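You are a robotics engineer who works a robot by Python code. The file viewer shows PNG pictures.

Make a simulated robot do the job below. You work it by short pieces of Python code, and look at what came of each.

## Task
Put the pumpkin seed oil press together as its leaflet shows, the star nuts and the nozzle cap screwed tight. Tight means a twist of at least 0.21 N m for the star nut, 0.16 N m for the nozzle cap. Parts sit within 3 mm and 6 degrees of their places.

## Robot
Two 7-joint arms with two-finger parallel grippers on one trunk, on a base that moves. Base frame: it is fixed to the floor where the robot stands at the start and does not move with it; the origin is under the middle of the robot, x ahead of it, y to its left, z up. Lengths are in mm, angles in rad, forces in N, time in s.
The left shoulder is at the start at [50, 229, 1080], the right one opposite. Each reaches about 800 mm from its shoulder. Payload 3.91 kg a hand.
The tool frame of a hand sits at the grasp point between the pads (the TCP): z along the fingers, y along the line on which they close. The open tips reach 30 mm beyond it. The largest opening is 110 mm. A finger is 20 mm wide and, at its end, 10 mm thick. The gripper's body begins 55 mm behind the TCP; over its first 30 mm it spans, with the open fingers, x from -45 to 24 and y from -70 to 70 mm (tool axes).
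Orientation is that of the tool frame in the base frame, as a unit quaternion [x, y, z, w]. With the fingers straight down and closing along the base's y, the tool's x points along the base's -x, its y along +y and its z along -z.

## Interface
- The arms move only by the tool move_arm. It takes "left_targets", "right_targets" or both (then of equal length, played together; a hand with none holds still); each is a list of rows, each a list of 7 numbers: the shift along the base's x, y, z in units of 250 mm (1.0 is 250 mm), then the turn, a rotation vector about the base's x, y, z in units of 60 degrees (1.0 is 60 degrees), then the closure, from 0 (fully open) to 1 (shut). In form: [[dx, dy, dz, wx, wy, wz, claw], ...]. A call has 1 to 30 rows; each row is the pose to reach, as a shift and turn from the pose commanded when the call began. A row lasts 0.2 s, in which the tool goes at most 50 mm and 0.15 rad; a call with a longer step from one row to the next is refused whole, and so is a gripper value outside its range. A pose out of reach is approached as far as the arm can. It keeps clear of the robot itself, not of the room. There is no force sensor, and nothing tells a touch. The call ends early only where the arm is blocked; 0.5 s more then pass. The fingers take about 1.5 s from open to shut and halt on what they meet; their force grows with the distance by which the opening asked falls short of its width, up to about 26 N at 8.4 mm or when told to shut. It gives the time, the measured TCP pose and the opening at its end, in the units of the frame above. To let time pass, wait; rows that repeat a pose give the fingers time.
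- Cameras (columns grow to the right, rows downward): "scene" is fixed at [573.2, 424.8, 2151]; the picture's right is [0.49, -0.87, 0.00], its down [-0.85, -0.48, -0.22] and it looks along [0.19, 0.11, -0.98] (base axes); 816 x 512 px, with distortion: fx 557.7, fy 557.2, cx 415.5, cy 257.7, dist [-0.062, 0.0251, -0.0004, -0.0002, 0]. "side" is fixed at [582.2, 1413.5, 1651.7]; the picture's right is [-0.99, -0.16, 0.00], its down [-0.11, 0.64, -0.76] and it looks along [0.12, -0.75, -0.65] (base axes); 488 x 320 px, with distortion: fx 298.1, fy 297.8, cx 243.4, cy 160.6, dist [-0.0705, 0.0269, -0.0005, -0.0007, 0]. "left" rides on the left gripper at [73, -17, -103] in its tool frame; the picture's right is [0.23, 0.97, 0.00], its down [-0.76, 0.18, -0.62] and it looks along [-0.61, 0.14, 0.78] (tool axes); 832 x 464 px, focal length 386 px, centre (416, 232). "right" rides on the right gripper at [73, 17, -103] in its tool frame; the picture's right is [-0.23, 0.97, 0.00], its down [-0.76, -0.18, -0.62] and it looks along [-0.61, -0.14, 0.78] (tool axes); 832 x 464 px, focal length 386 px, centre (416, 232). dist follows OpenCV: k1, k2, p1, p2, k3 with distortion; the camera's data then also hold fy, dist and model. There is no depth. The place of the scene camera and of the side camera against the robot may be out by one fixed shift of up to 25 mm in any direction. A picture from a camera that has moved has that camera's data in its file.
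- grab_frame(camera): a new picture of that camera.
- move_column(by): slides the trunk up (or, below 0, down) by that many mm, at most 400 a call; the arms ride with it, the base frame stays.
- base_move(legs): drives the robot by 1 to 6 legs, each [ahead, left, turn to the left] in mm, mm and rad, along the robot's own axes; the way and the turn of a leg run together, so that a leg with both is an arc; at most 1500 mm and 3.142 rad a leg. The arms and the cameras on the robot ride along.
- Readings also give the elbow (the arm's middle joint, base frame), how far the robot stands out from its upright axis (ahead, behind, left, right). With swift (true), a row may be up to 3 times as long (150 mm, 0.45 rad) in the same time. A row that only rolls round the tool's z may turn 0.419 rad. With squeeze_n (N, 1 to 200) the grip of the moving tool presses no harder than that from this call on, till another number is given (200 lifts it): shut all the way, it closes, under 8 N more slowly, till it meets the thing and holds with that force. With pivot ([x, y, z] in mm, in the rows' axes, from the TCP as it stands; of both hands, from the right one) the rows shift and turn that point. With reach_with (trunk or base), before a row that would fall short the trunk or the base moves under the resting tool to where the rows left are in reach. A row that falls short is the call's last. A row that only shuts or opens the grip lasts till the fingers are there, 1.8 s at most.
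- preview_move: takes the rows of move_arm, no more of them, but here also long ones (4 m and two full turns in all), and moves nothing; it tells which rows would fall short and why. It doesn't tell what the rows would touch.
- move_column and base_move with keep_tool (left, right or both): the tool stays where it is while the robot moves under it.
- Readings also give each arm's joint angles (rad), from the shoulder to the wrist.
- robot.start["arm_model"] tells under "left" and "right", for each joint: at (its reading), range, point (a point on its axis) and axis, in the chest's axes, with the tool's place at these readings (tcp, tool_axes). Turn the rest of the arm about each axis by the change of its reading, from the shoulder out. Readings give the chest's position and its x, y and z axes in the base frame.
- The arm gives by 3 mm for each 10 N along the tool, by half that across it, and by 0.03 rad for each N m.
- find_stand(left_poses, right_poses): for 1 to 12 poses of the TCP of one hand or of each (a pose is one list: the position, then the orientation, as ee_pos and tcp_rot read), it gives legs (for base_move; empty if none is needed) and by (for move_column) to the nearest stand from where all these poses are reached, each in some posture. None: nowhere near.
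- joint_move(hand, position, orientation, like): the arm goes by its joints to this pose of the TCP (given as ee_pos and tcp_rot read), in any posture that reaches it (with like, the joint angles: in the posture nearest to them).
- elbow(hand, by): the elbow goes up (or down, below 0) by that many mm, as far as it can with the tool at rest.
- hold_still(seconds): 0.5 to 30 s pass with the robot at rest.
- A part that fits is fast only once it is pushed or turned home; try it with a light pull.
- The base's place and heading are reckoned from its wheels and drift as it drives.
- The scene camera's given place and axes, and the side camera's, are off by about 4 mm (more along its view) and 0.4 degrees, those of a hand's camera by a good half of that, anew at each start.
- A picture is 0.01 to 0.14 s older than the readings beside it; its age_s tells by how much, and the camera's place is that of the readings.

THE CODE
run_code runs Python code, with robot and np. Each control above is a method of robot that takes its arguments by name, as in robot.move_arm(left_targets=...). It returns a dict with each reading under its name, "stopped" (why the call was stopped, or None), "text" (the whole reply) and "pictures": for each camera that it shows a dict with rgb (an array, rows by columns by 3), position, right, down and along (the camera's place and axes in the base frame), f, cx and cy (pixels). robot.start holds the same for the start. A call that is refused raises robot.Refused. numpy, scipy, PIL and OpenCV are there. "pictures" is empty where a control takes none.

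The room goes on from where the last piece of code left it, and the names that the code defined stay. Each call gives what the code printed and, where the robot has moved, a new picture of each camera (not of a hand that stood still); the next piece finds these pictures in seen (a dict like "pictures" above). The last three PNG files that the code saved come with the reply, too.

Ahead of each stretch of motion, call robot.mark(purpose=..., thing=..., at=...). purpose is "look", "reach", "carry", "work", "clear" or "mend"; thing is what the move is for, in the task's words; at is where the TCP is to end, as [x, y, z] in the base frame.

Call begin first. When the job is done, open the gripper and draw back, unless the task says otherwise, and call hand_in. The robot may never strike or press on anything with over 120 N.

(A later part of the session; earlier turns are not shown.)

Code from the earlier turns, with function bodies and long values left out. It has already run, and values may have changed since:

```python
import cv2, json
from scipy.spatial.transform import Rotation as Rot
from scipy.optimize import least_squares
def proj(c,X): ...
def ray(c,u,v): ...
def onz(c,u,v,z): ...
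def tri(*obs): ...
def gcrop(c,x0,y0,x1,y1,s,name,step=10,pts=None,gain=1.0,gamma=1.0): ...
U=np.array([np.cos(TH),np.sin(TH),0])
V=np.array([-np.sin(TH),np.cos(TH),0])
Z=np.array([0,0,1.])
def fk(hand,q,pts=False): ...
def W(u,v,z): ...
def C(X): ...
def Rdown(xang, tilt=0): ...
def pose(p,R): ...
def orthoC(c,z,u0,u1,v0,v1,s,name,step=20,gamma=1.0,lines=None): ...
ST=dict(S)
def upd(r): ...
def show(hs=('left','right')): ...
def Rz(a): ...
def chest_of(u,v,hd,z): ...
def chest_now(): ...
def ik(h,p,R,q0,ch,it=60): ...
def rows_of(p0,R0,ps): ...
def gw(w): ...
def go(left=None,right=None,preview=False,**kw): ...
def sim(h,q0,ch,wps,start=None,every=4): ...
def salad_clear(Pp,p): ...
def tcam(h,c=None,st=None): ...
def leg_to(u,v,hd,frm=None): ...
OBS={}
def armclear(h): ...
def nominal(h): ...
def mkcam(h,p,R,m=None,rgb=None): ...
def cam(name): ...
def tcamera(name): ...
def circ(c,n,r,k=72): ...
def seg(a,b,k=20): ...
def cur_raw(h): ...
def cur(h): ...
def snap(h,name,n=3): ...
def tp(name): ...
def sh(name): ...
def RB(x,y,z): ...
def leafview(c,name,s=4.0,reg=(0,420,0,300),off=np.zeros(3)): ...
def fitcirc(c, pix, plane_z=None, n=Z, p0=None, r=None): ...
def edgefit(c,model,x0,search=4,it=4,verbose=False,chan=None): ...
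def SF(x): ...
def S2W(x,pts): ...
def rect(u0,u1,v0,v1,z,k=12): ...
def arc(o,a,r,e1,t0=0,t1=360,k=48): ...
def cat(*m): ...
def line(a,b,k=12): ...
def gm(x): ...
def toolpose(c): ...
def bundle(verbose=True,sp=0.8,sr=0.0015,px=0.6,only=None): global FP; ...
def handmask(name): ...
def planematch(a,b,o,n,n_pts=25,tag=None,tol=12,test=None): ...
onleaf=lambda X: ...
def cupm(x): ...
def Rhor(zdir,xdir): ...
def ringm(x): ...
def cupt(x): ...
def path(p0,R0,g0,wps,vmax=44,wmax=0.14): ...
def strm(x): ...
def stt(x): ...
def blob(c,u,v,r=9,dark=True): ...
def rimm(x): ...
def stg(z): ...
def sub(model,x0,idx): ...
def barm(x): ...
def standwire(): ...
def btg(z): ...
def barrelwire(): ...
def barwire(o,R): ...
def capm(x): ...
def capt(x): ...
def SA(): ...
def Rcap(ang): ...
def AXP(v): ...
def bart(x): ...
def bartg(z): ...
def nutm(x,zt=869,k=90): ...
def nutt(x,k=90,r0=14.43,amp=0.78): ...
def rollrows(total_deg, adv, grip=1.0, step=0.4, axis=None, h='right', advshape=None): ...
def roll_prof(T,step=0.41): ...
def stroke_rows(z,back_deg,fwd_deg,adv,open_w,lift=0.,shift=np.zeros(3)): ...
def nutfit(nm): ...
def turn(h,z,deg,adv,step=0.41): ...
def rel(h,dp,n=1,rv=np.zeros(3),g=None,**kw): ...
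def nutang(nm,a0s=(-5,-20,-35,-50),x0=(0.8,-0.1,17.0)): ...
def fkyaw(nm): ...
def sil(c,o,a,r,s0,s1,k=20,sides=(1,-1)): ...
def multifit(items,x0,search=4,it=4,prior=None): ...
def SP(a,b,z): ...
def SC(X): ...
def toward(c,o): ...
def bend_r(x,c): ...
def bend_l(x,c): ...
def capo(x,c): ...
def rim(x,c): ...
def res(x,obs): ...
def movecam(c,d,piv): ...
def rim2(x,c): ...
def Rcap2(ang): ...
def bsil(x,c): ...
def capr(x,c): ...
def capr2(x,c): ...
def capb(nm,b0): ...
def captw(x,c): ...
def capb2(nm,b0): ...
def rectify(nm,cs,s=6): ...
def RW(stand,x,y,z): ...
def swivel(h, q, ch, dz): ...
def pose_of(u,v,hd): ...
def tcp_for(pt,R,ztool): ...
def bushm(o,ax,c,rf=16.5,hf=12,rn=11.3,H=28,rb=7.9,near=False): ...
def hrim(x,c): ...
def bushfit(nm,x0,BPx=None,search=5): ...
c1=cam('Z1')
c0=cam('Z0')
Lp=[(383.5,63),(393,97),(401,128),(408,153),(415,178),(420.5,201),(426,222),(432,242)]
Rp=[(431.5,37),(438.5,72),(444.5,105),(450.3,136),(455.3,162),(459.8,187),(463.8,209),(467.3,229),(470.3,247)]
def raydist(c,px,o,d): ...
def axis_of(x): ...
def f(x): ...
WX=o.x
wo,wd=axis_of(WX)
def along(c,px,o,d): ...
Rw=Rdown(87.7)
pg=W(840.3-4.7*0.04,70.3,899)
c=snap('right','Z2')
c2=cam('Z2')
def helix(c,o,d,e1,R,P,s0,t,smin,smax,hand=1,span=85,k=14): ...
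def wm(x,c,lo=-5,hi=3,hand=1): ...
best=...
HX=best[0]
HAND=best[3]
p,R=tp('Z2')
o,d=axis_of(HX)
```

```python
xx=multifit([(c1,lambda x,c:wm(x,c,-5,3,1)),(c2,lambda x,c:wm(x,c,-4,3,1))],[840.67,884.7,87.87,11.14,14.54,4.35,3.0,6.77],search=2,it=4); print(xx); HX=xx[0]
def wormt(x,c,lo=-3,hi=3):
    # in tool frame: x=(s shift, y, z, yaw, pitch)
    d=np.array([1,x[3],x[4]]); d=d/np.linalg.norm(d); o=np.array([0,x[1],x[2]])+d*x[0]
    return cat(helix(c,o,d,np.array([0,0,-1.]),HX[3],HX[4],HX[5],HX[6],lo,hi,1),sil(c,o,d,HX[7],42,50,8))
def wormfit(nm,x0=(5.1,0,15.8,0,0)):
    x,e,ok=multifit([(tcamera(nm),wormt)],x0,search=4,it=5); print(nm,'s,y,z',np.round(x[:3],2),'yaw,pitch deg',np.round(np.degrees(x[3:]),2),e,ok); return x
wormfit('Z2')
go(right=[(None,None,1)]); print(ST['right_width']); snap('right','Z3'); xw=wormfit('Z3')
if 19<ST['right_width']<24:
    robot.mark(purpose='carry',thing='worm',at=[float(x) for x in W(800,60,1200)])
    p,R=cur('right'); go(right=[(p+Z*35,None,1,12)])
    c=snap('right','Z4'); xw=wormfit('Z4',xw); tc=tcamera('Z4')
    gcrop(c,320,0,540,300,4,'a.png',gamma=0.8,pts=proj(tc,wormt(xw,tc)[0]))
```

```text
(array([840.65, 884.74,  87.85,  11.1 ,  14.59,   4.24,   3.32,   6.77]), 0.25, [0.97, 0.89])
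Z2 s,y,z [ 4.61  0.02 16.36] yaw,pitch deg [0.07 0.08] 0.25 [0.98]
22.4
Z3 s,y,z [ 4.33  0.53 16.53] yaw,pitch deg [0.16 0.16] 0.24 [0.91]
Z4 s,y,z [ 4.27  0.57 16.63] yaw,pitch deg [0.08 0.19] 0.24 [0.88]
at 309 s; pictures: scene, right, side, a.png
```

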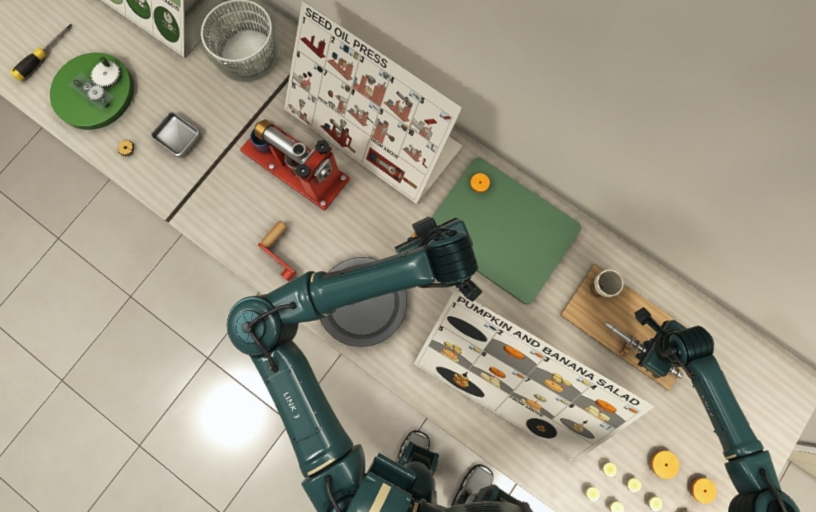

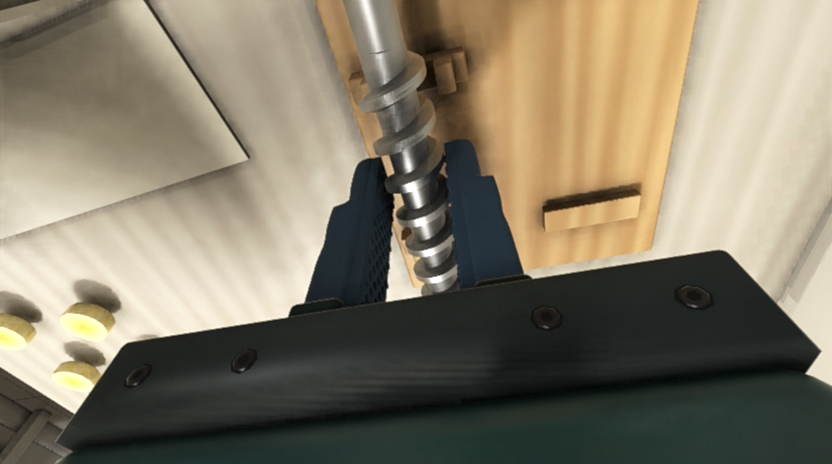

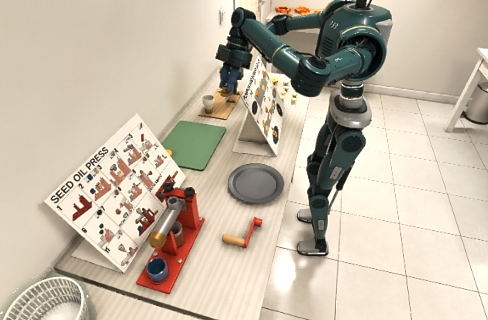

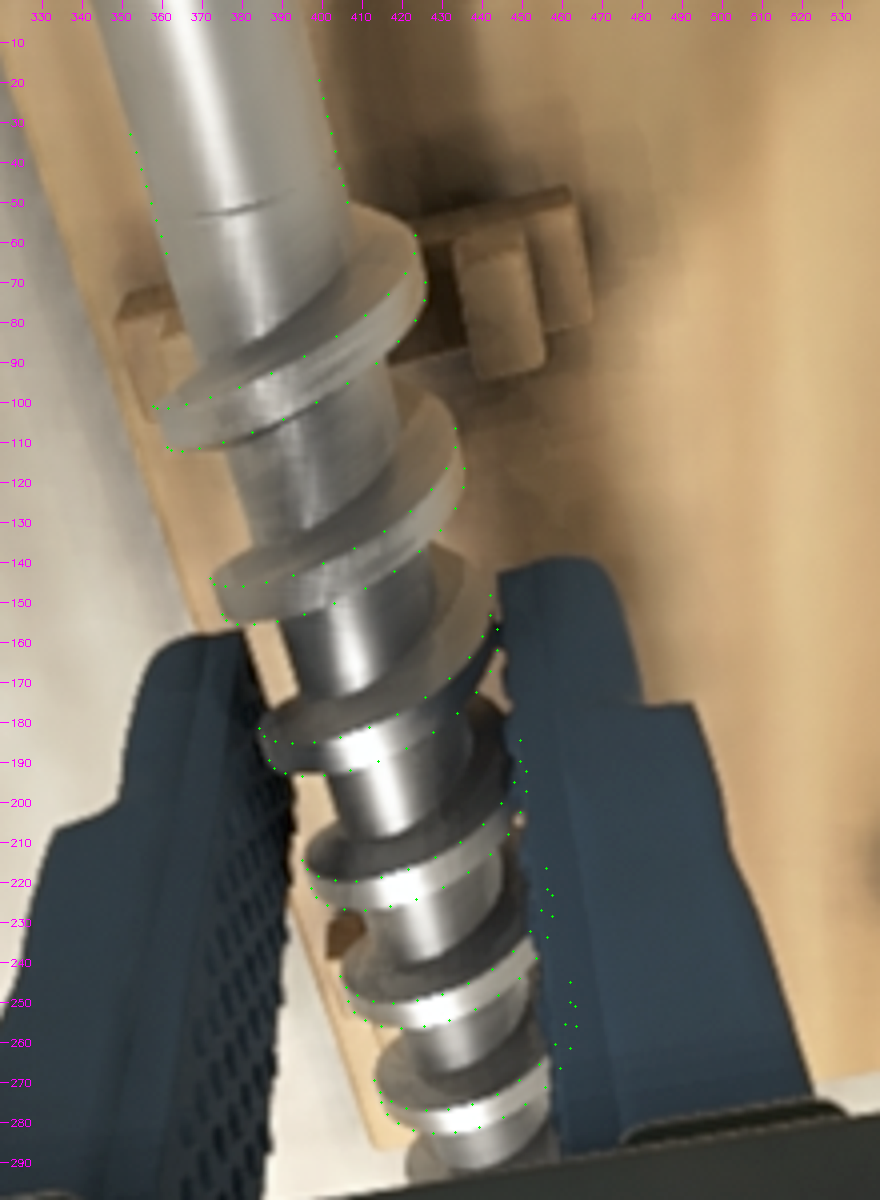

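```python
HX[3:8]*=1.03; xw=wormfit('Z4',[2.3,0,20.2,0,0])
SWn=(273.1,188.7,5.9); P2=(269,830,2)
robot.mark(purpose='carry',thing='worm',at=[float(x) for x in W(767,830,1000)])
go(right=[(W(842,72,1040),Rdown(80),1),(W(835,80,1150),Rdown(58),1),(RW(SWn,505,-110,1208),Rdown(0),1)])
print(armclear('right')); snap('right','Z5'); wormfit('Z5',xw)
r=upd(robot.base_move(legs=[leg_to(*P2)])); show()
c=snap('right','E0'); cl=snap('left','E0l'); wormfit('E0',xw)
```

```text
Z4 s,y,z [ 2.34  0.1  20.01] yaw,pitch deg [ 0.07 -0.  ] 0.25 [0.89]
(126, array([-0.78, -2.2 ,  0.16]))
Z5 s,y,z [ 2.27  0.09 20.17] yaw,pitch deg [-0.03  0.17] 0.25 [0.9]
left uvz [ 732.76 1193.63 1218.4 ] x [-0.507, -0.76, -0.408] z [0.218, 0.345, -0.913] w 22.3 q [1.73, 1.038, -1.414, 1.869, -1.834, 1.911, -1.456] elb [ 479.33 1327.19 1315.5 ]
right uvz [ 777.69  742.71 1207.2 ] x [0.997, -0.073, -0.008] z [-0.008, 0.002, -1.0] w 22.4 q [1.738, 0.456, -1.454, 1.452, -1.435, 1.778, 1.119] elb [ 613.29  500.91 1334.  ]
base [273.17 836.44] 1.9 chest z 1282.7 out [602.0, 295.0, 551.0, 413.0] t 318.5
E0 s,y,z [ 2.12  0.02 20.37] yaw,pitch deg [-0.01  0.23] 0.26 [0.9]
at 319 s; pictures: scene, right, left, side
```

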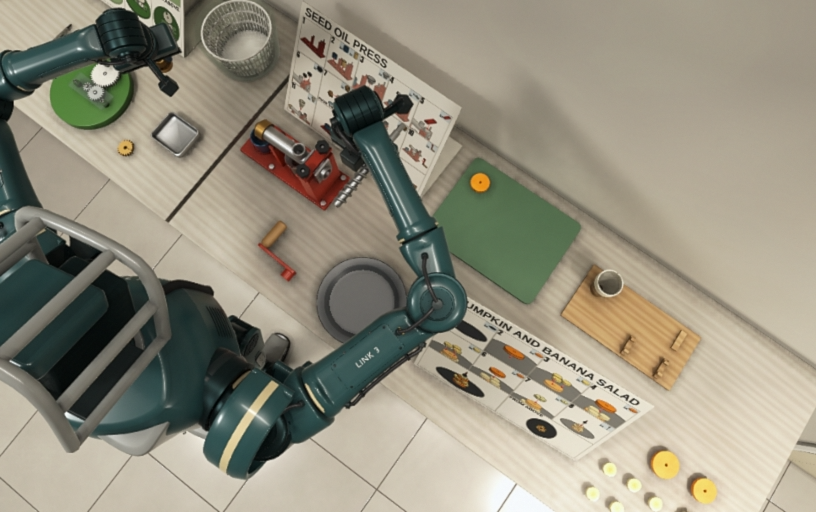

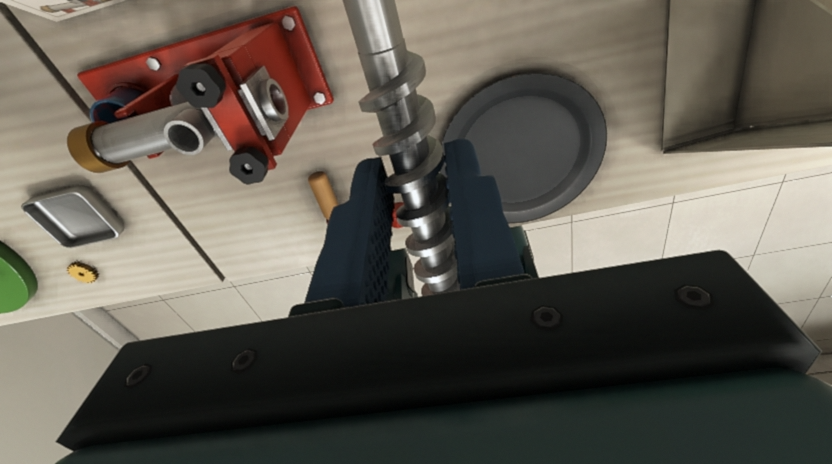

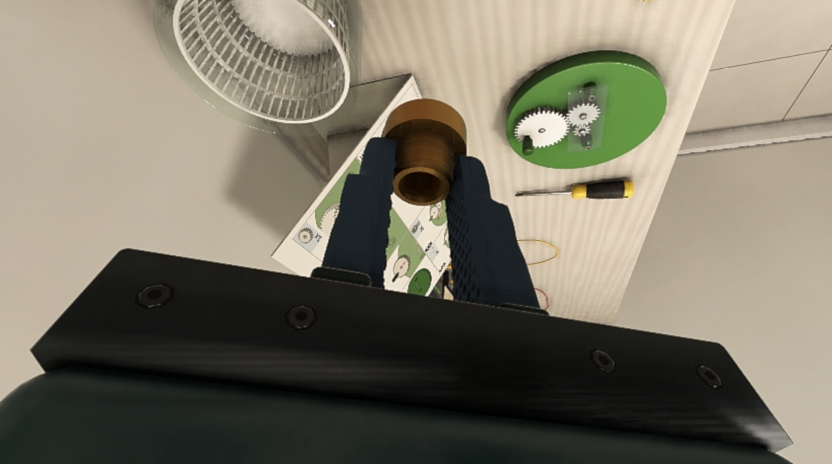

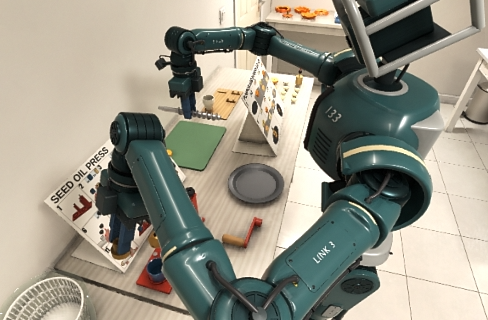

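```python
def rear(x,c,S=None):
    S=S or SP; o=S(x[0],x[1],x[2]); ax=S(0,0,0)-S(0,1,0)  # outward
    return cat(arc(o,ax,x[3],Z,-170,170,50),arc(o,ax,x[4],Z,-170,170,50))
views=['U2','U4','U6','U11','V5','V8','V14']
for nm in views:
    xx=multifit([(cam(nm),rear)],[0,-30,979.5,17,12.5],search=5,it=5,prior=lambda x:np.array([(x[2]-979.6)*10])); print(nm,xx)
c=cam('U6'); xx=multifit([(c,rear)],[0,-30,979.5,17,12.5],search=5,it=5,prior=lambda x:np.array([(x[2]-979.6)*10]))
gcrop(c,420,30,590,130,7,'a.png',gamma=0.8,pts=proj(c,rear(xx[0],c)[0]))
gcrop(OBS['E0'],60,0,350,200,4,'b.png',gamma=0.8)
c=cam('E0')
for n,px,z,ab in [('corner',(295.5,7.5),862.3,(51,-39.8)),('corner',(332,103),862.3,(-51,-39.8)),('corner',(77.5,74.5),862.3,(51,228.4)),('nutB',(198,87),1026.5,(34,0)),('nutF',(247.5,168),1026.5,(-34,0)),('neck',(184,138),1017.5,(0.3,40.5))]:
    print(n,C(onz(c,*px,z)),C(SP(*ab,z)))
```

```text
U2 (array([  0.2 , -31.07, 979.6 ,  16.98,  12.87]), 0.27, [0.99])
U4 (array([  0.02, -31.4 , 979.6 ,  17.06,  12.84]), 0.02, [0.99])
U6 (array([  0.67, -30.95, 979.6 ,  16.98,  12.86]), 0.23, [0.99])
U11 (array([  0.18, -31.48, 979.6 ,  16.97,  12.82]), 0.23, [1.0])
V5 (array([  0.05, -31.53, 979.6 ,  17.04,  12.81]), 0.41, [1.0])
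V8 (array([  1.02, -30.75, 979.6 ,  16.76,  12.74]), 0.48, [0.79])
V14 (array([  0.76, -31.09, 979.6 ,  17.15,  12.85]), 0.23, [0.98])
corner [821.32 858.28 862.3 ] [811.77 884.7  862.3 ]
corner [720.9  864.79 862.3 ] [709.78 886.31 862.3 ]
corner [ 834.84 1123.29  862.3 ] [ 815.98 1152.87  862.3 ]
nutB [ 807.97  899.26 1026.5 ] [ 795.4   924.77 1026.5 ]
nutF [ 739.47  902.16 1026.5 ] [ 727.4   925.83 1026.5 ]
neck [ 775.3   941.77 1017.5 ] [ 762.34  965.79 1017.5 ]
at 319 s; pictures: a.png, b.png
```

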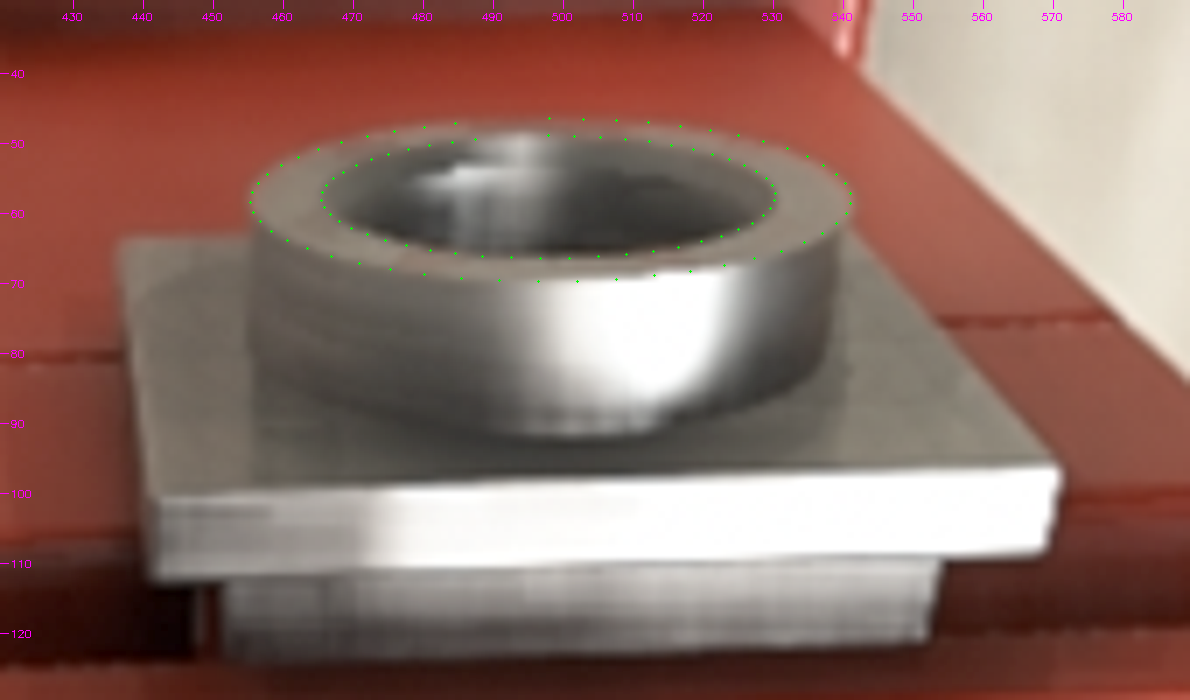

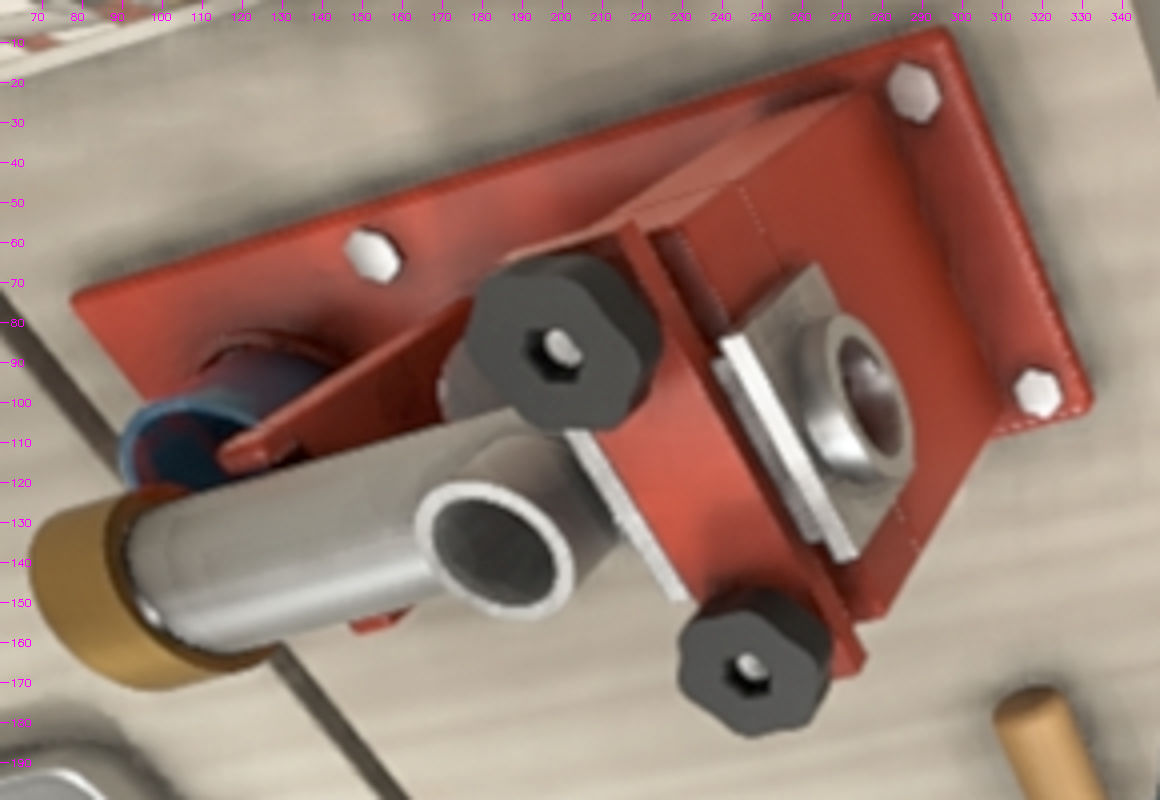

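```python
def frameS(f):
    a=np.radians(f[2]); ua=np.cos(a)*U+np.sin(a)*V; ub=np.cross(Z,ua); o=W(f[0],f[1],f[3])
    return (lambda a_,b_,z_: o+ua*a_+ub*b_+Z*z_),ua,ub
def starm(o,ua,ub,ang,k=48,r0=14.43,amp=0.78):
    t=np.linspace(0,2*np.pi,k,endpoint=False)[:,None]; r=r0+amp*np.cos(6*(t-ang)); dr=-6*amp*np.sin(6*(t-ang))
    e=np.cos(t)*ua+np.sin(t)*ub; g=-np.sin(t)*ua+np.cos(t)*ub; T=dr*e+r*g
    return o+r*e,T/np.linalg.norm(T,axis=1)[:,None]
G=dict(fl=23.8,fb=-22.4,zt=1003.4,nz=1017.5,nb=40.3,nutz=1026.4)
def pressm(f,c,parts='rfnsbk',G_=None):
    g=G_ or G; S,ua,ub=frameS(f); m=[]
    if 'r' in parts: m+=[arc(S(0.35,-31.2,979.6),-ub,17,Z,-170,170,40),arc(S(0.35,-31.2,979.6),-ub,12.85,Z,-170,170,40)]
    if 'f' in parts: m+=[line(S(.35-g['fl']+1,g['fb'],g['zt']),S(.35+g['fl']-1,g['fb'],g['zt']),20),line(S(.35-g['fl'],g['fb'],g['zt']-2),S(.35-g['fl'],g['fb'],958),12),line(S(.35+g['fl'],g['fb'],g['zt']-2),S(.35+g['fl'],g['fb'],958),12)]
    if 'n' in parts: m+=[arc(S(0.45,g['nb'],g['nz']),Z,15,ua,0,350,36),arc(S(0.45,g['nb'],g['nz']),Z,11.8,ua,0,350,36)]
    if 's' in parts: m+=[sil(c,S(0.6,0,979.6),ub,17,65,130,16)]
    if 'k' in parts: m+=[starm(S(34.2,-0.2,g['nutz']),ua,ub,np.radians(12.6)),starm(S(-33.8,0,g['nutz']),ua,ub,np.radians(27.2))]
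    return cat(*m)
F_old=[761.4,925.3,-0.9,0]
for nm in ('X0','X4','Y0'):
    if nm=='Y0': continue
    print(nm,multifit([(cam(nm),lambda x,c:pressm(x,c,'nsk'))],F_old,search=4,it=5))
c=cam('E0'); xx=multifit([(c,pressm)],[773.7,900.7,-2.4,0],search=4,it=5); print(xx); FP_=xx[0]
gcrop(c,60,0,350,200,4,'b.png',gamma=0.8,pts=proj(c,pressm(FP_,c)[0]))
```

```text
X0 (array([761.04, 925.25,  -1.28,   1.  ]), 0.25, [0.9])
X4 (array([760.63, 925.11,  -1.08,   0.92]), 0.25, [0.91])
(array([773.63, 900.38,  -2.81,   2.12]), 0.24, [0.97])
at 319 s; pictures: b.png
```

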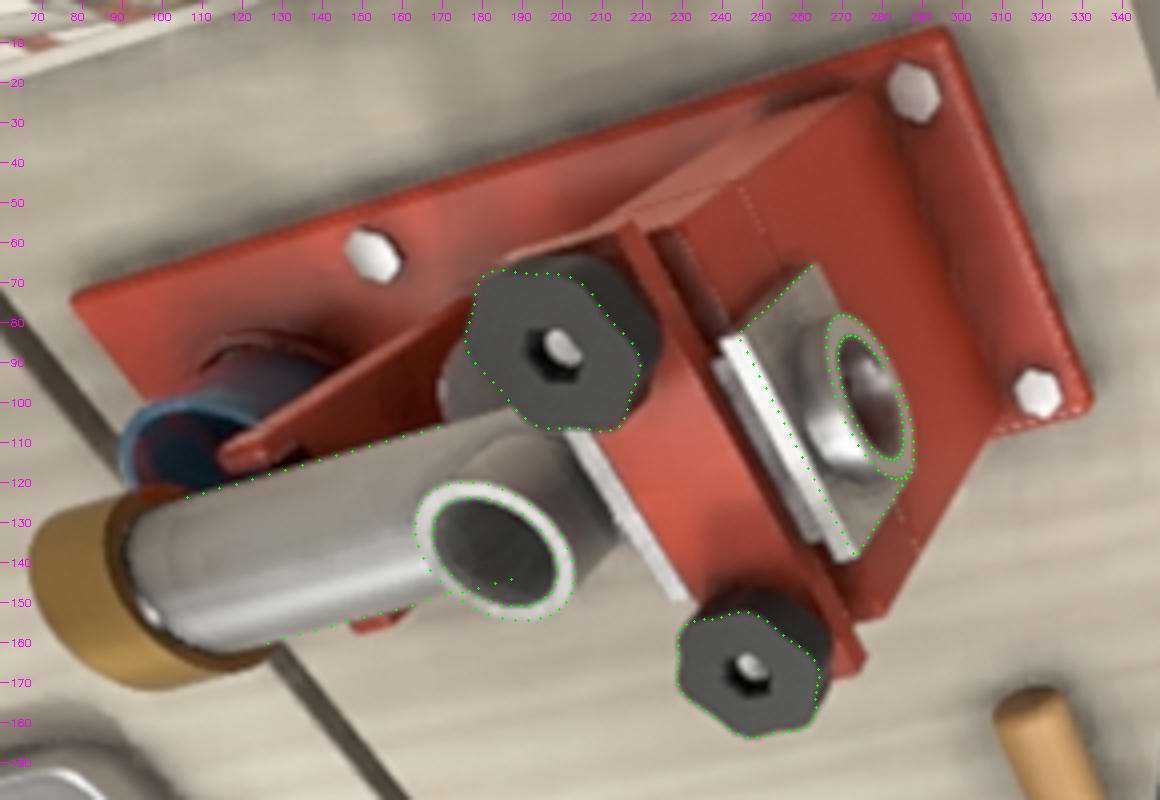

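```python
FP_=np.array([773.7,900.5,-2.55,0.0]); S2,ua,ub=frameS(FP_)
SAL=[W(686,487,1114),W(706,74,1114)]
def Rbush(psi,t=15.7):
    f=np.cos(np.radians(psi))*U+np.sin(np.radians(psi))*V; t=np.radians(t); return Rhor(f*np.cos(t)-Z*np.sin(t),f*np.sin(t)+Z*np.cos(t))
RH=Rbush(-45); pH=W(618,862,1015)
Ri=Rdown(-90+FP_[2]); pi_=S2(0.1,-152,1000)
wl=[(W(670,1050,1170),None,1),(W(630,930,1080),None,1),(pH,RH,1)]
pl,Rl=cur('left'); rv=Rot.from_matrix(RH@Rl.T).as_rotvec(); print(np.degrees(np.linalg.norm(rv)))
wl=[(W(670,1040,1160),Rot.from_rotvec(rv*0.45).as_matrix()@Rl,1),(W(628,915,1065),Rot.from_rotvec(rv*0.85).as_matrix()@Rl,1),(pH,RH,1)]
wr=[(W(770,745,1110),Rdown(-60),1),(pi_+Z*25,Rdown(-88),1),(pi_,Ri,1)]
sim('left',ST['left_joint angles'],chest_now(),wl,every=3); sim('right',ST['right_joint angles'],chest_now(),wr+[(S2(0.35,-46,1000),Ri,1)],every=3)
print(go(left=wl,right=wr,preview=True))
cc=mkcam('left',pH,RH); print(C(cc['position']),proj(cc,np.array([S2(0,-31,980),S2(0,-60,980),S2(0,-120,980)])))
```

```text
119.44154474443282
0 [ 727. 1183. 1215.] [ 1.72  1.04 -1.4   1.89 -1.79  1.89 -1.39] 0.0 0.0 elb [ 480. 1330. 1311.] wr [ 687. 1127. 1391.] salad 694
3 [ 701. 1117. 1189.] [ 1.61  1.08 -1.31  2.02 -1.6   1.7  -0.99] 0.0 0.0 elb [ 470. 1337. 1295.] wr [ 659. 1117. 1375.] salad 635
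6 [ 674. 1051. 1164.] [ 1.48  1.15 -1.27  2.2  -1.56  1.37 -0.62] 0.0 0.0 elb [ 452. 1347. 1276.] wr [ 621. 1105. 1338.] salad 566
9 [ 653.  989. 1121.] [ 1.27  1.19 -1.32  2.38 -1.84  0.94 -0.2 ] 0.0 0.0 elb [ 436. 1352. 1249.] wr [ 578. 1088. 1266.] salad 502
12 [ 633.  929. 1075.] [ 0.9   1.1  -1.34  2.47 -2.62  0.68  0.47] 0.0 0.0 elb [ 435. 1338. 1188.] wr [ 531. 1054. 1177.] salad 439
15 [ 620.  871. 1024.] [-0.17  0.48 -0.6   2.33 -2.79  0.64 -0.08] 0.0 0.0 elb [ 282. 1199. 1004.] wr [ 494. 1001. 1082.] salad 378
17 [ 618.  862. 1015.] [-0.21  0.43 -0.61  2.3  -2.83  0.57 -0.08] 0.0 0.0 elb [ 269. 1185.  999.] wr [ 489.  991. 1066.] salad 368
0 [ 777.  743. 1193.] [ 1.72  0.46 -1.47  1.47 -1.45  1.75  1.26] 0.0 0.0 elb [ 615.  496. 1327.] wr [ 778.  743. 1383.] salad 225
3 [ 773.  744. 1153.] [ 1.67  0.48 -1.51  1.53 -1.49  1.67  1.68] 0.0 0.0 elb [ 615.  491. 1310.] wr [ 774.  744. 1343.] salad 209
6 [ 770.  745. 1113.] [ 1.61  0.49 -1.56  1.56 -1.54  1.6   2.1 ] 0.0 0.0 elb [ 615.  488. 1293.] wr [ 770.  745. 1303.] salad 191
9 [ 768.  748. 1046.] [ 1.5   0.49 -1.62  1.56 -1.63  1.49  2.52] 0.0 0.0 elb [ 615.  490. 1262.] wr [ 768.  748. 1236.] salad 158
12 [ 770.  812. 1000.] [ 1.42  0.28 -1.65  1.39 -1.69  1.43  2.76] 0.0 0.0 elb [ 630.  550. 1236.] wr [ 770.  812. 1190.] salad 148
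15 [ 772.  855. 1000.] [ 1.42  0.15 -1.65  1.27 -1.69  1.43  2.77] 0.0 0.0 elb [ 635.  590. 1234.] wr [ 772.  855. 1190.] salad 166
every row is in reach
[ 575.51  930.63 1112.38] [[201.97  56.68]
 [256.38  46.82]
 [348.49  30.14]]
at 319 s; pictures: scene, side
```

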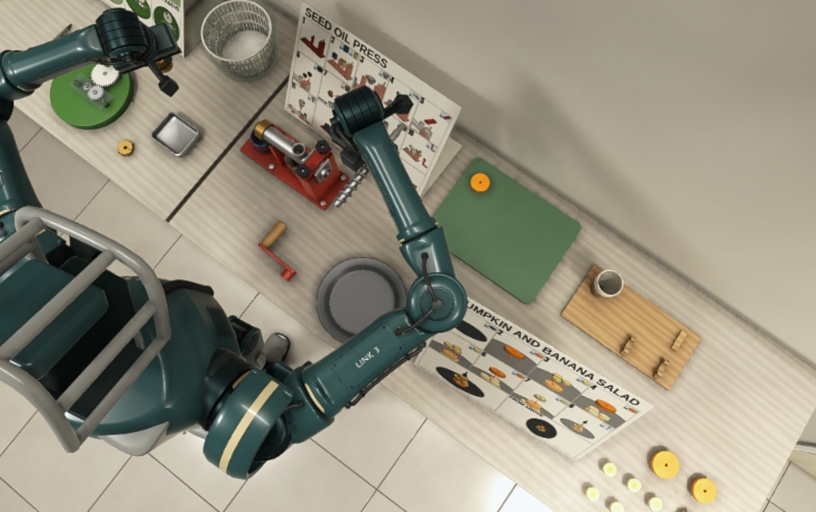

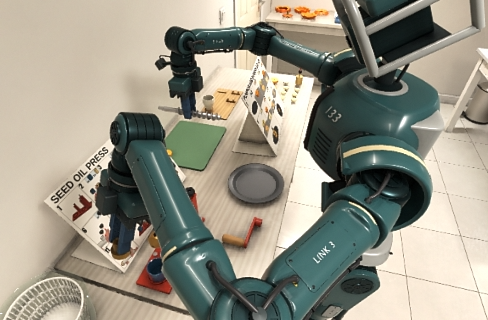

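```python
def Rbush(psi,roll=0,t=15.7):
    f=np.cos(np.radians(psi))*U+np.sin(np.radians(psi))*V; t=np.radians(t); up=Rot.from_rotvec(f*np.radians(roll)).as_matrix()@Z
    return Rhor(f*np.cos(t)-up*np.sin(t),f*np.sin(t)+up*np.cos(t))
mk=cv2.erode(handmask('E0l'),np.ones((21,21),np.uint8)); mk[85:230,370:480]=0
qn=np.array([1.0,0.5,-1.1,1.6,-0.7,1.0,-1.0]); out=[]
for psi in (-55,-65,-75,-85):
  for roll in (0,25,50,75):
    R=Rbush(psi,roll)
    for u in (590,620,650):
      for v in (800,830,860,890):
        for z in (1000,1040,1080):
            p=W(u,v,z); cc=mkcam('left',p,R); X=np.array([S2(0,-33,980),S2(0,-70,980),S2(0,-24,1003),S2(0,-24,956)])
            if ((X-cc['position'])@cc['along']).min()<50: continue
            uv=proj(cc,X).round().astype(int)
            if not all(12<a<820 and 12<b<450 and mk[b,a] for a,b in uv): continue
            d=cc['position']-X[0]; az=np.degrees(np.arctan2(d@ub,-d@ua)); el=np.degrees(np.arcsin(d[2]/np.linalg.norm(d)))
            if az>24 or el>38: continue
            q,ep,er,Pp=ik('left',p,R,qn,chest_now())
            if ep<0.5: out.append((psi,roll,u,v,z,round(az),round(el),round(np.linalg.norm(d)),np.round(q,2).tolist(),C(Pp[3]).round().tolist(),C(Pp[5]).round().tolist()))
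print(len(out))
for o in sorted(out,key=lambda o:-o[10][0])[:14]: print(o)
```

```text
35
(-65, 25, 650, 860, 1000, 14, 32, 219, [0.16, 0.67, -0.82, 2.1, -2.32, 0.35, -0.72], [363.0, 1250.0, 1036.0], [553.0, 1017.0, 1047.0])
(-65, 25, 650, 890, 1000, 23, 31, 228, [0.17, 0.79, -0.83, 2.11, -2.15, 0.28, -0.82], [361.0, 1278.0, 1059.0], [553.0, 1047.0, 1047.0])
(-75, 25, 620, 890, 1000, 23, 28, 246, [0.49, 0.97, -1.23, 2.12, -1.37, 0.11, -1.46], [406.0, 1314.0, 1117.0], [552.0, 1061.0, 1047.0])
(-55, 0, 650, 830, 1000, 11, 37, 196, [0.99, 0.72, -1.81, 2.1, -0.64, -0.53, -1.5], [513.0, 1264.0, 1144.0], [545.0, 980.0, 1051.0])
(-55, 0, 650, 860, 1000, 21, 35, 204, [1.21, 0.76, -2.07, 2.13, -0.85, -0.59, -1.18], [528.0, 1276.0, 1191.0], [545.0, 1010.0, 1051.0])
(-65, 0, 620, 860, 1000, 20, 33, 218, [1.1, 0.86, -1.95, 2.15, -1.01, -0.34, -1.16], [500.0, 1295.0, 1178.0], [543.0, 1026.0, 1051.0])
(-65, 50, 650, 890, 1000, 15, 23, 243, [0.67, 0.93, -1.51, 2.11, -1.04, -0.34, -2.17], [436.0, 1307.0, 1125.0], [537.0, 1039.0, 1033.0])
(-65, 75, 650, 890, 1080, 11, 30, 282, [0.84, 0.98, -1.57, 2.3, -0.88, -0.49, -2.66], [449.0, 1318.0, 1156.0], [528.0, 1035.0, 1093.0])
(-55, 25, 650, 860, 1000, 10, 31, 224, [0.93, 0.8, -1.8, 2.15, -0.73, -0.63, -1.9], [492.0, 1281.0, 1141.0], [527.0, 997.0, 1047.0])
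(-55, 25, 650, 890, 1000, 19, 30, 232, [0.8, 0.91, -1.66, 2.17, -0.77, -0.51, -1.92], [456.0, 1305.0, 1139.0], [527.0, 1027.0, 1047.0])
(-55, 25, 650, 890, 1040, 19, 38, 254, [1.03, 0.94, -1.8, 2.28, -0.64, -0.59, -1.92], [478.0, 1310.0, 1176.0], [527.0, 1027.0, 1087.0])
(-65, 25, 620, 860, 1000, 12, 28, 244, [0.08, 0.7, -0.83, 2.18, -2.47, 0.34, -0.61], [343.0, 1258.0, 1039.0], [523.0, 1017.0, 1047.0])
(-65, 25, 620, 890, 1000, 19, 27, 252, [0.88, 0.97, -1.76, 2.19, -1.0, -0.35, -1.72], [454.0, 1317.0, 1159.0], [523.0, 1047.0, 1047.0])
(-65, 25, 620, 890, 1040, 19, 35, 273, [1.16, 0.99, -1.95, 2.3, -0.86, -0.43, -1.73], [476.0, 1321.0, 1201.0], [523.0, 1047.0, 1087.0])
at 319 s; pictures: none, as the robot has not moved
```

```python
RH=Rbush(-66,22); pH=W(640,880,1002)
rv=Rot.from_matrix(RH@Rl.T).as_rotvec(); print(np.degrees(np.linalg.norm(rv)))
wl=[(W(680,1060,1150),Rot.from_rotvec(rv*0.42).as_matrix()@Rl,1),(W(645,935,1050),Rot.from_rotvec(rv*0.85).as_matrix()@Rl,1),(pH,RH,1)]
sim('left',ST['left_joint angles'],chest_now(),wl,every=2)
cc=mkcam('left',pH,RH); print(C(cc['position']),proj(cc,np.array([S2(0,-31,980),S2(0,-60,980),S2(0,-120,980)])))
t_=go(left=wl,right=wr,preview=True); print(t_)
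```

```text
101.88483672310342
0 [ 727. 1182. 1213.] [ 1.71  1.05 -1.39  1.89 -1.79  1.88 -1.4 ] 0.0 0.0 elb [ 479. 1331. 1310.] wr [ 686. 1127. 1390.] salad 694
2 [ 709. 1135. 1189.] [ 1.63  1.09 -1.33  1.99 -1.65  1.72 -1.19] 0.0 0.0 elb [ 469. 1338. 1296.] wr [ 666. 1124. 1373.] salad 653
4 [ 691. 1088. 1164.] [ 1.52  1.14 -1.3   2.11 -1.57  1.48 -1.01] 0.0 0.0 elb [ 454. 1346. 1281.] wr [ 643. 1120. 1345.] salad 603
6 [ 675. 1042. 1136.] [ 1.39  1.2  -1.3   2.22 -1.59  1.19 -0.86] 0.0 0.0 elb [ 438. 1353. 1265.] wr [ 620. 1116. 1302.] salad 556
8 [ 663.  999. 1101.] [ 1.22  1.22 -1.34  2.29 -1.72  0.84 -0.73] 0.0 0.0 elb [ 426. 1355. 1245.] wr [ 598. 1109. 1242.] salad 510
10 [ 651.  956. 1067.] [ 1.02  1.18 -1.4   2.31 -2.01  0.5  -0.5 ] 0.0 0.0 elb [ 425. 1350. 1215.] wr [ 576. 1093. 1175.] salad 465
12 [ 642.  907. 1026.] [ 0.64  1.02 -1.27  2.23 -2.56  0.26 -0.13] 0.0 0.0 elb [ 420. 1325. 1144.] wr [ 556. 1062. 1095.] salad 415
14 [ 640.  883. 1004.] [ 0.43  0.9  -1.15  2.14 -2.71  0.18 -0.08] 0.0 0.0 elb [ 403. 1301. 1098.] wr [ 549. 1042. 1054.] salad 389
15 [ 640.  880. 1002.] [ 0.41  0.88 -1.14  2.13 -2.72  0.17 -0.08] 0.0 0.0 elb [ 401. 1298. 1093.] wr [ 548. 1039. 1050.] salad 386
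[ 590.37  943.91 1099.21] [[213.83 157.28]
 [252.16 122.89]
 [318.35  63.5 ]]
every row is in reach
at 319 s; pictures: scene, side
```

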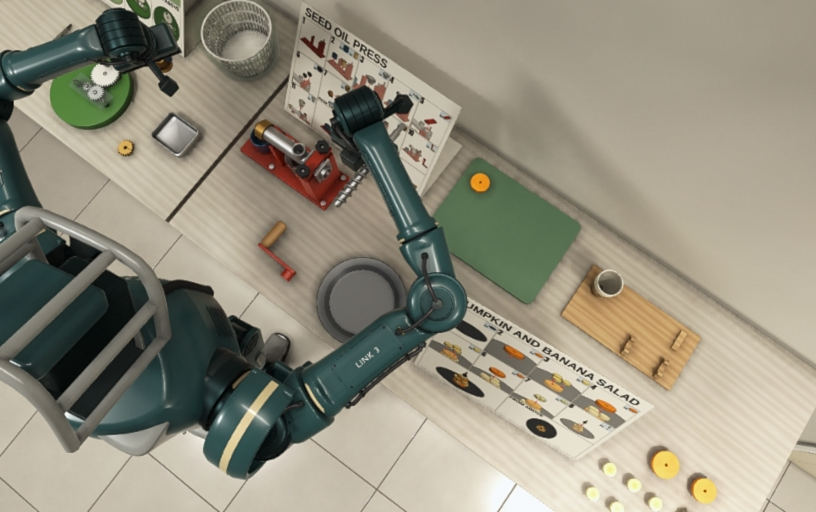

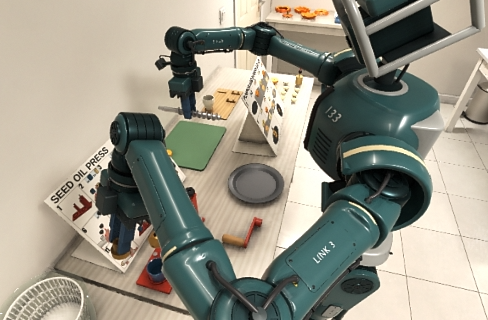

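```python
def Rbush(psi,roll=0,dip=0,t=15.7):
    h=np.cos(np.radians(psi))*U+np.sin(np.radians(psi))*V; d=np.radians(dip); f=h*np.cos(d)-Z*np.sin(d); up0=Z*np.cos(d)+h*np.sin(d)
    t=np.radians(t); up=Rot.from_rotvec(f*np.radians(roll)).as_matrix()@up0
    return Rhor(f*np.cos(t)-up*np.sin(t),f*np.sin(t)+up*np.cos(t))
def simq(h,q0,ch,wps):
    cp,cR=ch; a,B=fk(h,q0); ps=path(cR@a+cp,cR@B,0,wps); q=np.array(q0); Q=[]
    for p,R,g in ps:
        q,ep,er,Pp=ik(h,p,R,q,ch); Q.append(np.r_[q,ep])
    return np.array(Q),Pp
out=[]
for psi in (-70,-82):
 for dip in (10,20):
  for roll in (45,60,75):
    R=Rbush(psi,roll,dip)
    for u,v,z in [(630,870,1010),(630,895,1010),(650,880,1030),(610,880,1000),(650,860,1000),(650,900,1050)]:
        p=W(u,v,z); cc=mkcam('left',p,R); X=np.array([S2(0,-33,980),S2(0,-70,980),S2(0,-24,1003),S2(0,-24,956)])
        uv=proj(cc,X).round().astype(int)
        if not all(12<a<820 and 12<b<450 and mk[b,a] for a,b in uv): continue
        d=cc['position']-X[0]; az=np.degrees(np.arctan2(d@ub,-d@ua)); el=np.degrees(np.arcsin(d[2]/np.linalg.norm(d)))
        if az>24 or el>38: continue
        rv=Rot.from_matrix(R@Rl.T).as_rotvec()
        Q,Pp=simq('left',ST['left_joint angles'],chest_now(),[(W(680,1060,1150),Rot.from_rotvec(rv*0.42).as_matrix()@Rl,1),(p+W(5,55,48),Rot.from_rotvec(rv*0.85).as_matrix()@Rl,1),(p,R,1)])
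        print(psi,dip,roll,u,v,z,round(az),round(el),uv[0],np.round(Q[-1,:7],2),'maxstep',round(np.abs(np.diff(Q[:,:7],axis=0)).max(),2),C(Pp[5]).round())
```

```text
-70 10 45 630 895 1010 15 29 [274 189] [ 0.5   0.96 -1.21  2.24 -2.84  0.32 -0.33] maxstep 0.32 [ 536. 1046. 1078.]
-70 10 45 650 880 1030 12 35 [310 225] [ 0.65  0.92 -1.27  2.23 -2.8   0.37 -0.28] maxstep 0.29 [ 556. 1031. 1098.]
-70 10 45 610 880 1000 10 25 [234 204] [ 0.32  0.89 -1.09  2.26 -2.83  0.37 -0.45] maxstep 0.31 [ 516. 1031. 1068.]
-70 10 60 630 895 1010 13 24 [319 213] [ 0.26  0.9  -0.99  2.24 -2.77  0.3  -0.77] maxstep 0.41 [ 528. 1045. 1067.]
-70 20 45 630 870 1010 5 32 [247 213] [ 0.75  0.87 -1.4   2.28 -2.81  0.6  -0.24] maxstep 0.25 [ 541. 1007. 1107.]
-70 20 45 630 895 1010 11 32 [257 173] [ 0.74  0.96 -1.39  2.29 -2.76  0.53 -0.29] maxstep 0.26 [ 541. 1032. 1107.]
-70 20 45 610 880 1000 6 28 [217 192] [ 0.59  0.91 -1.3   2.32 -2.83  0.6  -0.32] maxstep 0.27 [ 521. 1017. 1097.]
-70 20 60 630 895 1010 10 27 [302 201] [ 0.51  0.93 -1.19  2.29 -2.81  0.53 -0.63] maxstep 0.31 [ 532. 1033. 1097.]
-70 20 60 650 880 1030 7 33 [343 226] [ 0.78  0.9  -1.38  2.27 -2.84  0.55 -0.44] maxstep 0.25 [ 552. 1018. 1117.]
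-70 20 60 610 880 1000 5 23 [271 224] [ 0.35  0.86 -1.1   2.32 -2.86  0.59 -0.7 ] maxstep 0.33 [ 512. 1018. 1087.]
-70 20 75 630 895 1010 9 21 [347 220] [ 0.31  0.89 -1.01  2.28 -2.81  0.48 -1.  ] maxstep 0.39 [ 526. 1035. 1085.]
-82 20 45 630 895 1010 15 32 [243 221] [ 0.86  0.98 -1.45  2.21 -2.19  0.39 -0.86] maxstep 0.18 [ 572. 1048. 1107.]
-82 20 60 650 900 1050 17 36 [363 239] [ 0.94  1.02 -1.43  2.23 -2.13  0.36 -1.08] maxstep 0.17 [ 583. 1055. 1137.]
at 319 s; pictures: none, as the robot has not moved
```

```python
RH=Rbush(-82,42,20); pH=W(630,895,1008); rv=Rot.from_matrix(RH@Rl.T).as_rotvec()
wl=[(W(680,1060,1150),Rot.from_rotvec(rv*0.42).as_matrix()@Rl,1),(pH+W(5,55,48),Rot.from_rotvec(rv*0.85).as_matrix()@Rl,1),(pH,RH,1)]
pi_=S2(0.3,-146,1000)
wr=[(W(770,742,1110),Rdown(-60),1),(S2(0.3,-158,1025),Rdown(-88),1),(S2(0.3,-154,1004),Ri,1,20),(pi_,Ri,1,12)]
robot.mark(purpose='carry',thing='worm',at=[float(x) for x in S2(0.3,-46,1000)])
go(left=wl,right=wr)
c=snap('right','E1'); cl=snap('left','E1l'); show(); xw=wormfit('E1',xw)
gcrop(cl,150,100,350,270,6,'a.png',gamma=0.8)
```

```text
left uvz [ 628.72  895.01 1008.55] x [-0.565, -0.583, 0.583] z [0.294, -0.803, -0.518] w 22.3 q [0.838, 0.979, -1.424, 2.203, -2.149, 0.408, -0.85] elb [ 453.11 1317.21 1158.  ]
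right uvz [767.04 755.21 999.47] x [-0.044, -0.999, 0.0] z [0.003, -0.0, -1.0] w 22.4 q [1.408, 0.456, -1.637, 1.517, -1.712, 1.426, 2.719] elb [ 617.73  498.2  1235.1 ]
base [273.16 836.54] 1.9 chest z 1282.4 out [549.0, 295.0, 537.0, 410.0] t 321.7
E1 s,y,z [ 2.17 -0.02 20.27] yaw,pitch deg [0.06 0.31] 0.25 [0.88]
at 322 s; pictures: scene, right, left, side, a.png
```

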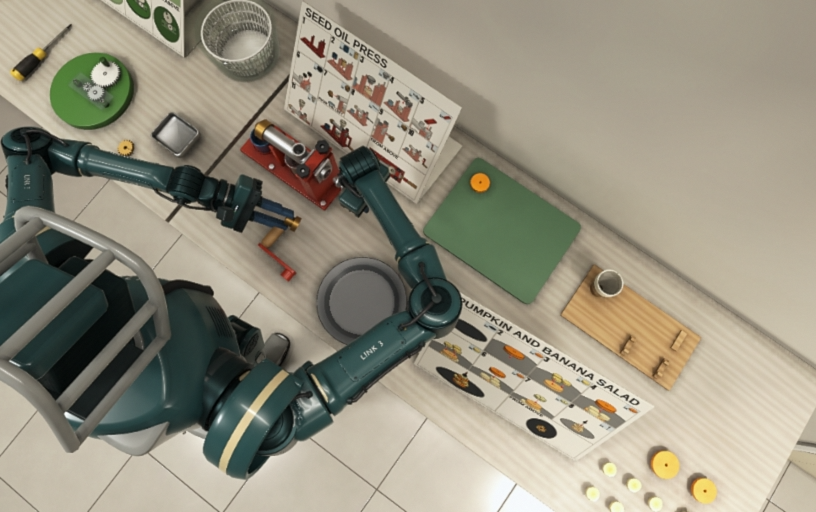

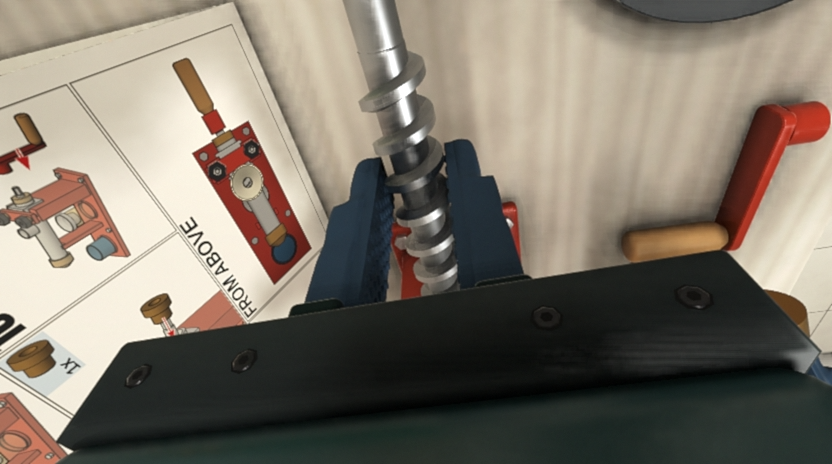

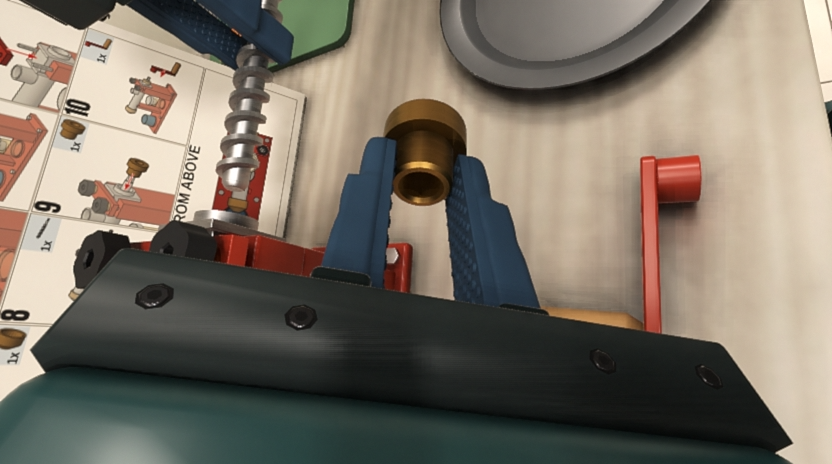

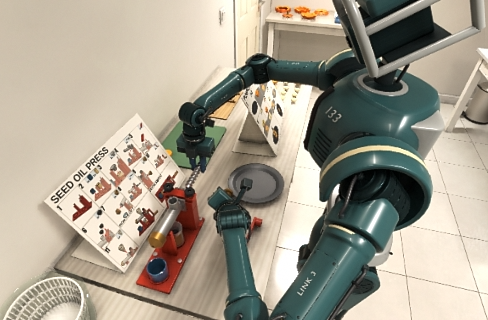

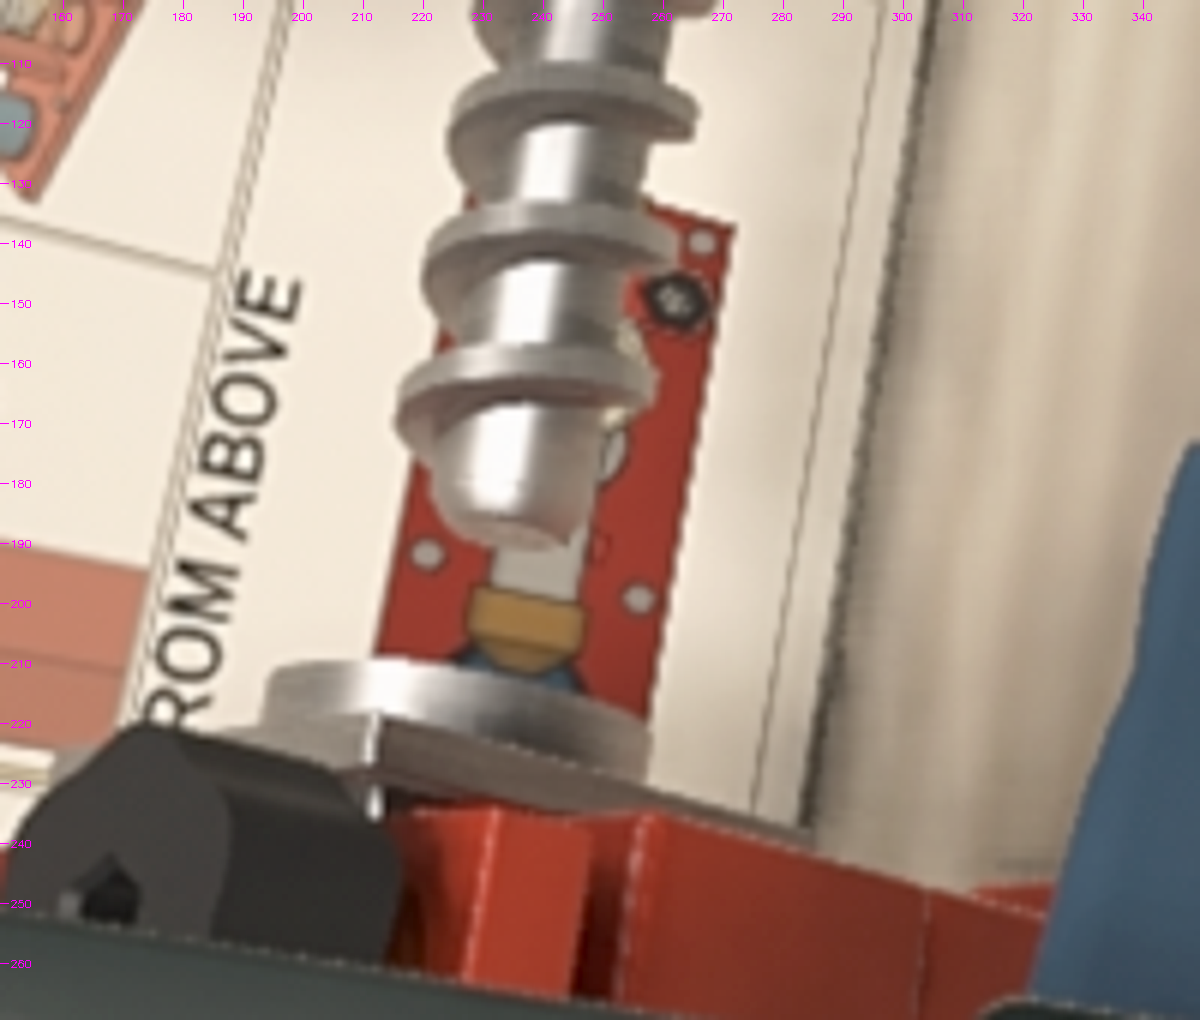

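```python
cl=cam('E1l')
def stub(x,c):
    o=S2(0.35,x[0],x[1]); return cat(arc(o,-ub,17,toward(c,o),-80,80,40),sil(c,o,ub,17,1,6,6))
xs_=multifit([(cl,stub)],[-31.2,979.6],search=5,it=5); print('stub',xs_)
p,R=tp('E1'); d_=R@np.array([1,xw[3],xw[4]]); d_/=np.linalg.norm(d_); ow=p+R@np.array([0,xw[1],xw[2]])+d_*xw[0]
def wormw(x,c):
    d=d_+Z*x[2]; d/=np.linalg.norm(d); return helix(c,ow+d_*x[0]+Z*x[1],d,Z,HX[3],HX[4],HX[5],HX[6],-6,-1,1)
xx=multifit([(cl,wormw)],[0,0,0],search=5,it=5); print('worm',xx)
def SC2(X): o=S2(0,0,0); return np.array([(X-o)@ua,(X-o)@ub,X[2]])
d=d_+Z*xx[0][2]; print('by right',SC2(ow),SC2(ow-d_*98),'by left',SC2(ow+d_*xx[0][0]+Z*xx[0][1]-d*98))
gcrop(cl,170,20,320,250,5,'a.png',gamma=0.8,pts=np.vstack([proj(cl,stub(xs_[0],cl)[0]),proj(cl,wormw(xx[0],cl)[0])]))
```

```text
stub (array([-30.89, 979.33]), 0.18, [1.0])
worm (array([-0.38, -0.03,  0.01]), 0.25, [0.96])
by right [  -0.11 -147.62  979.18] [ -0.06 -49.62 979.69] by left [ -0.06 -49.24 978.65]
at 322 s; pictures: a.png
```

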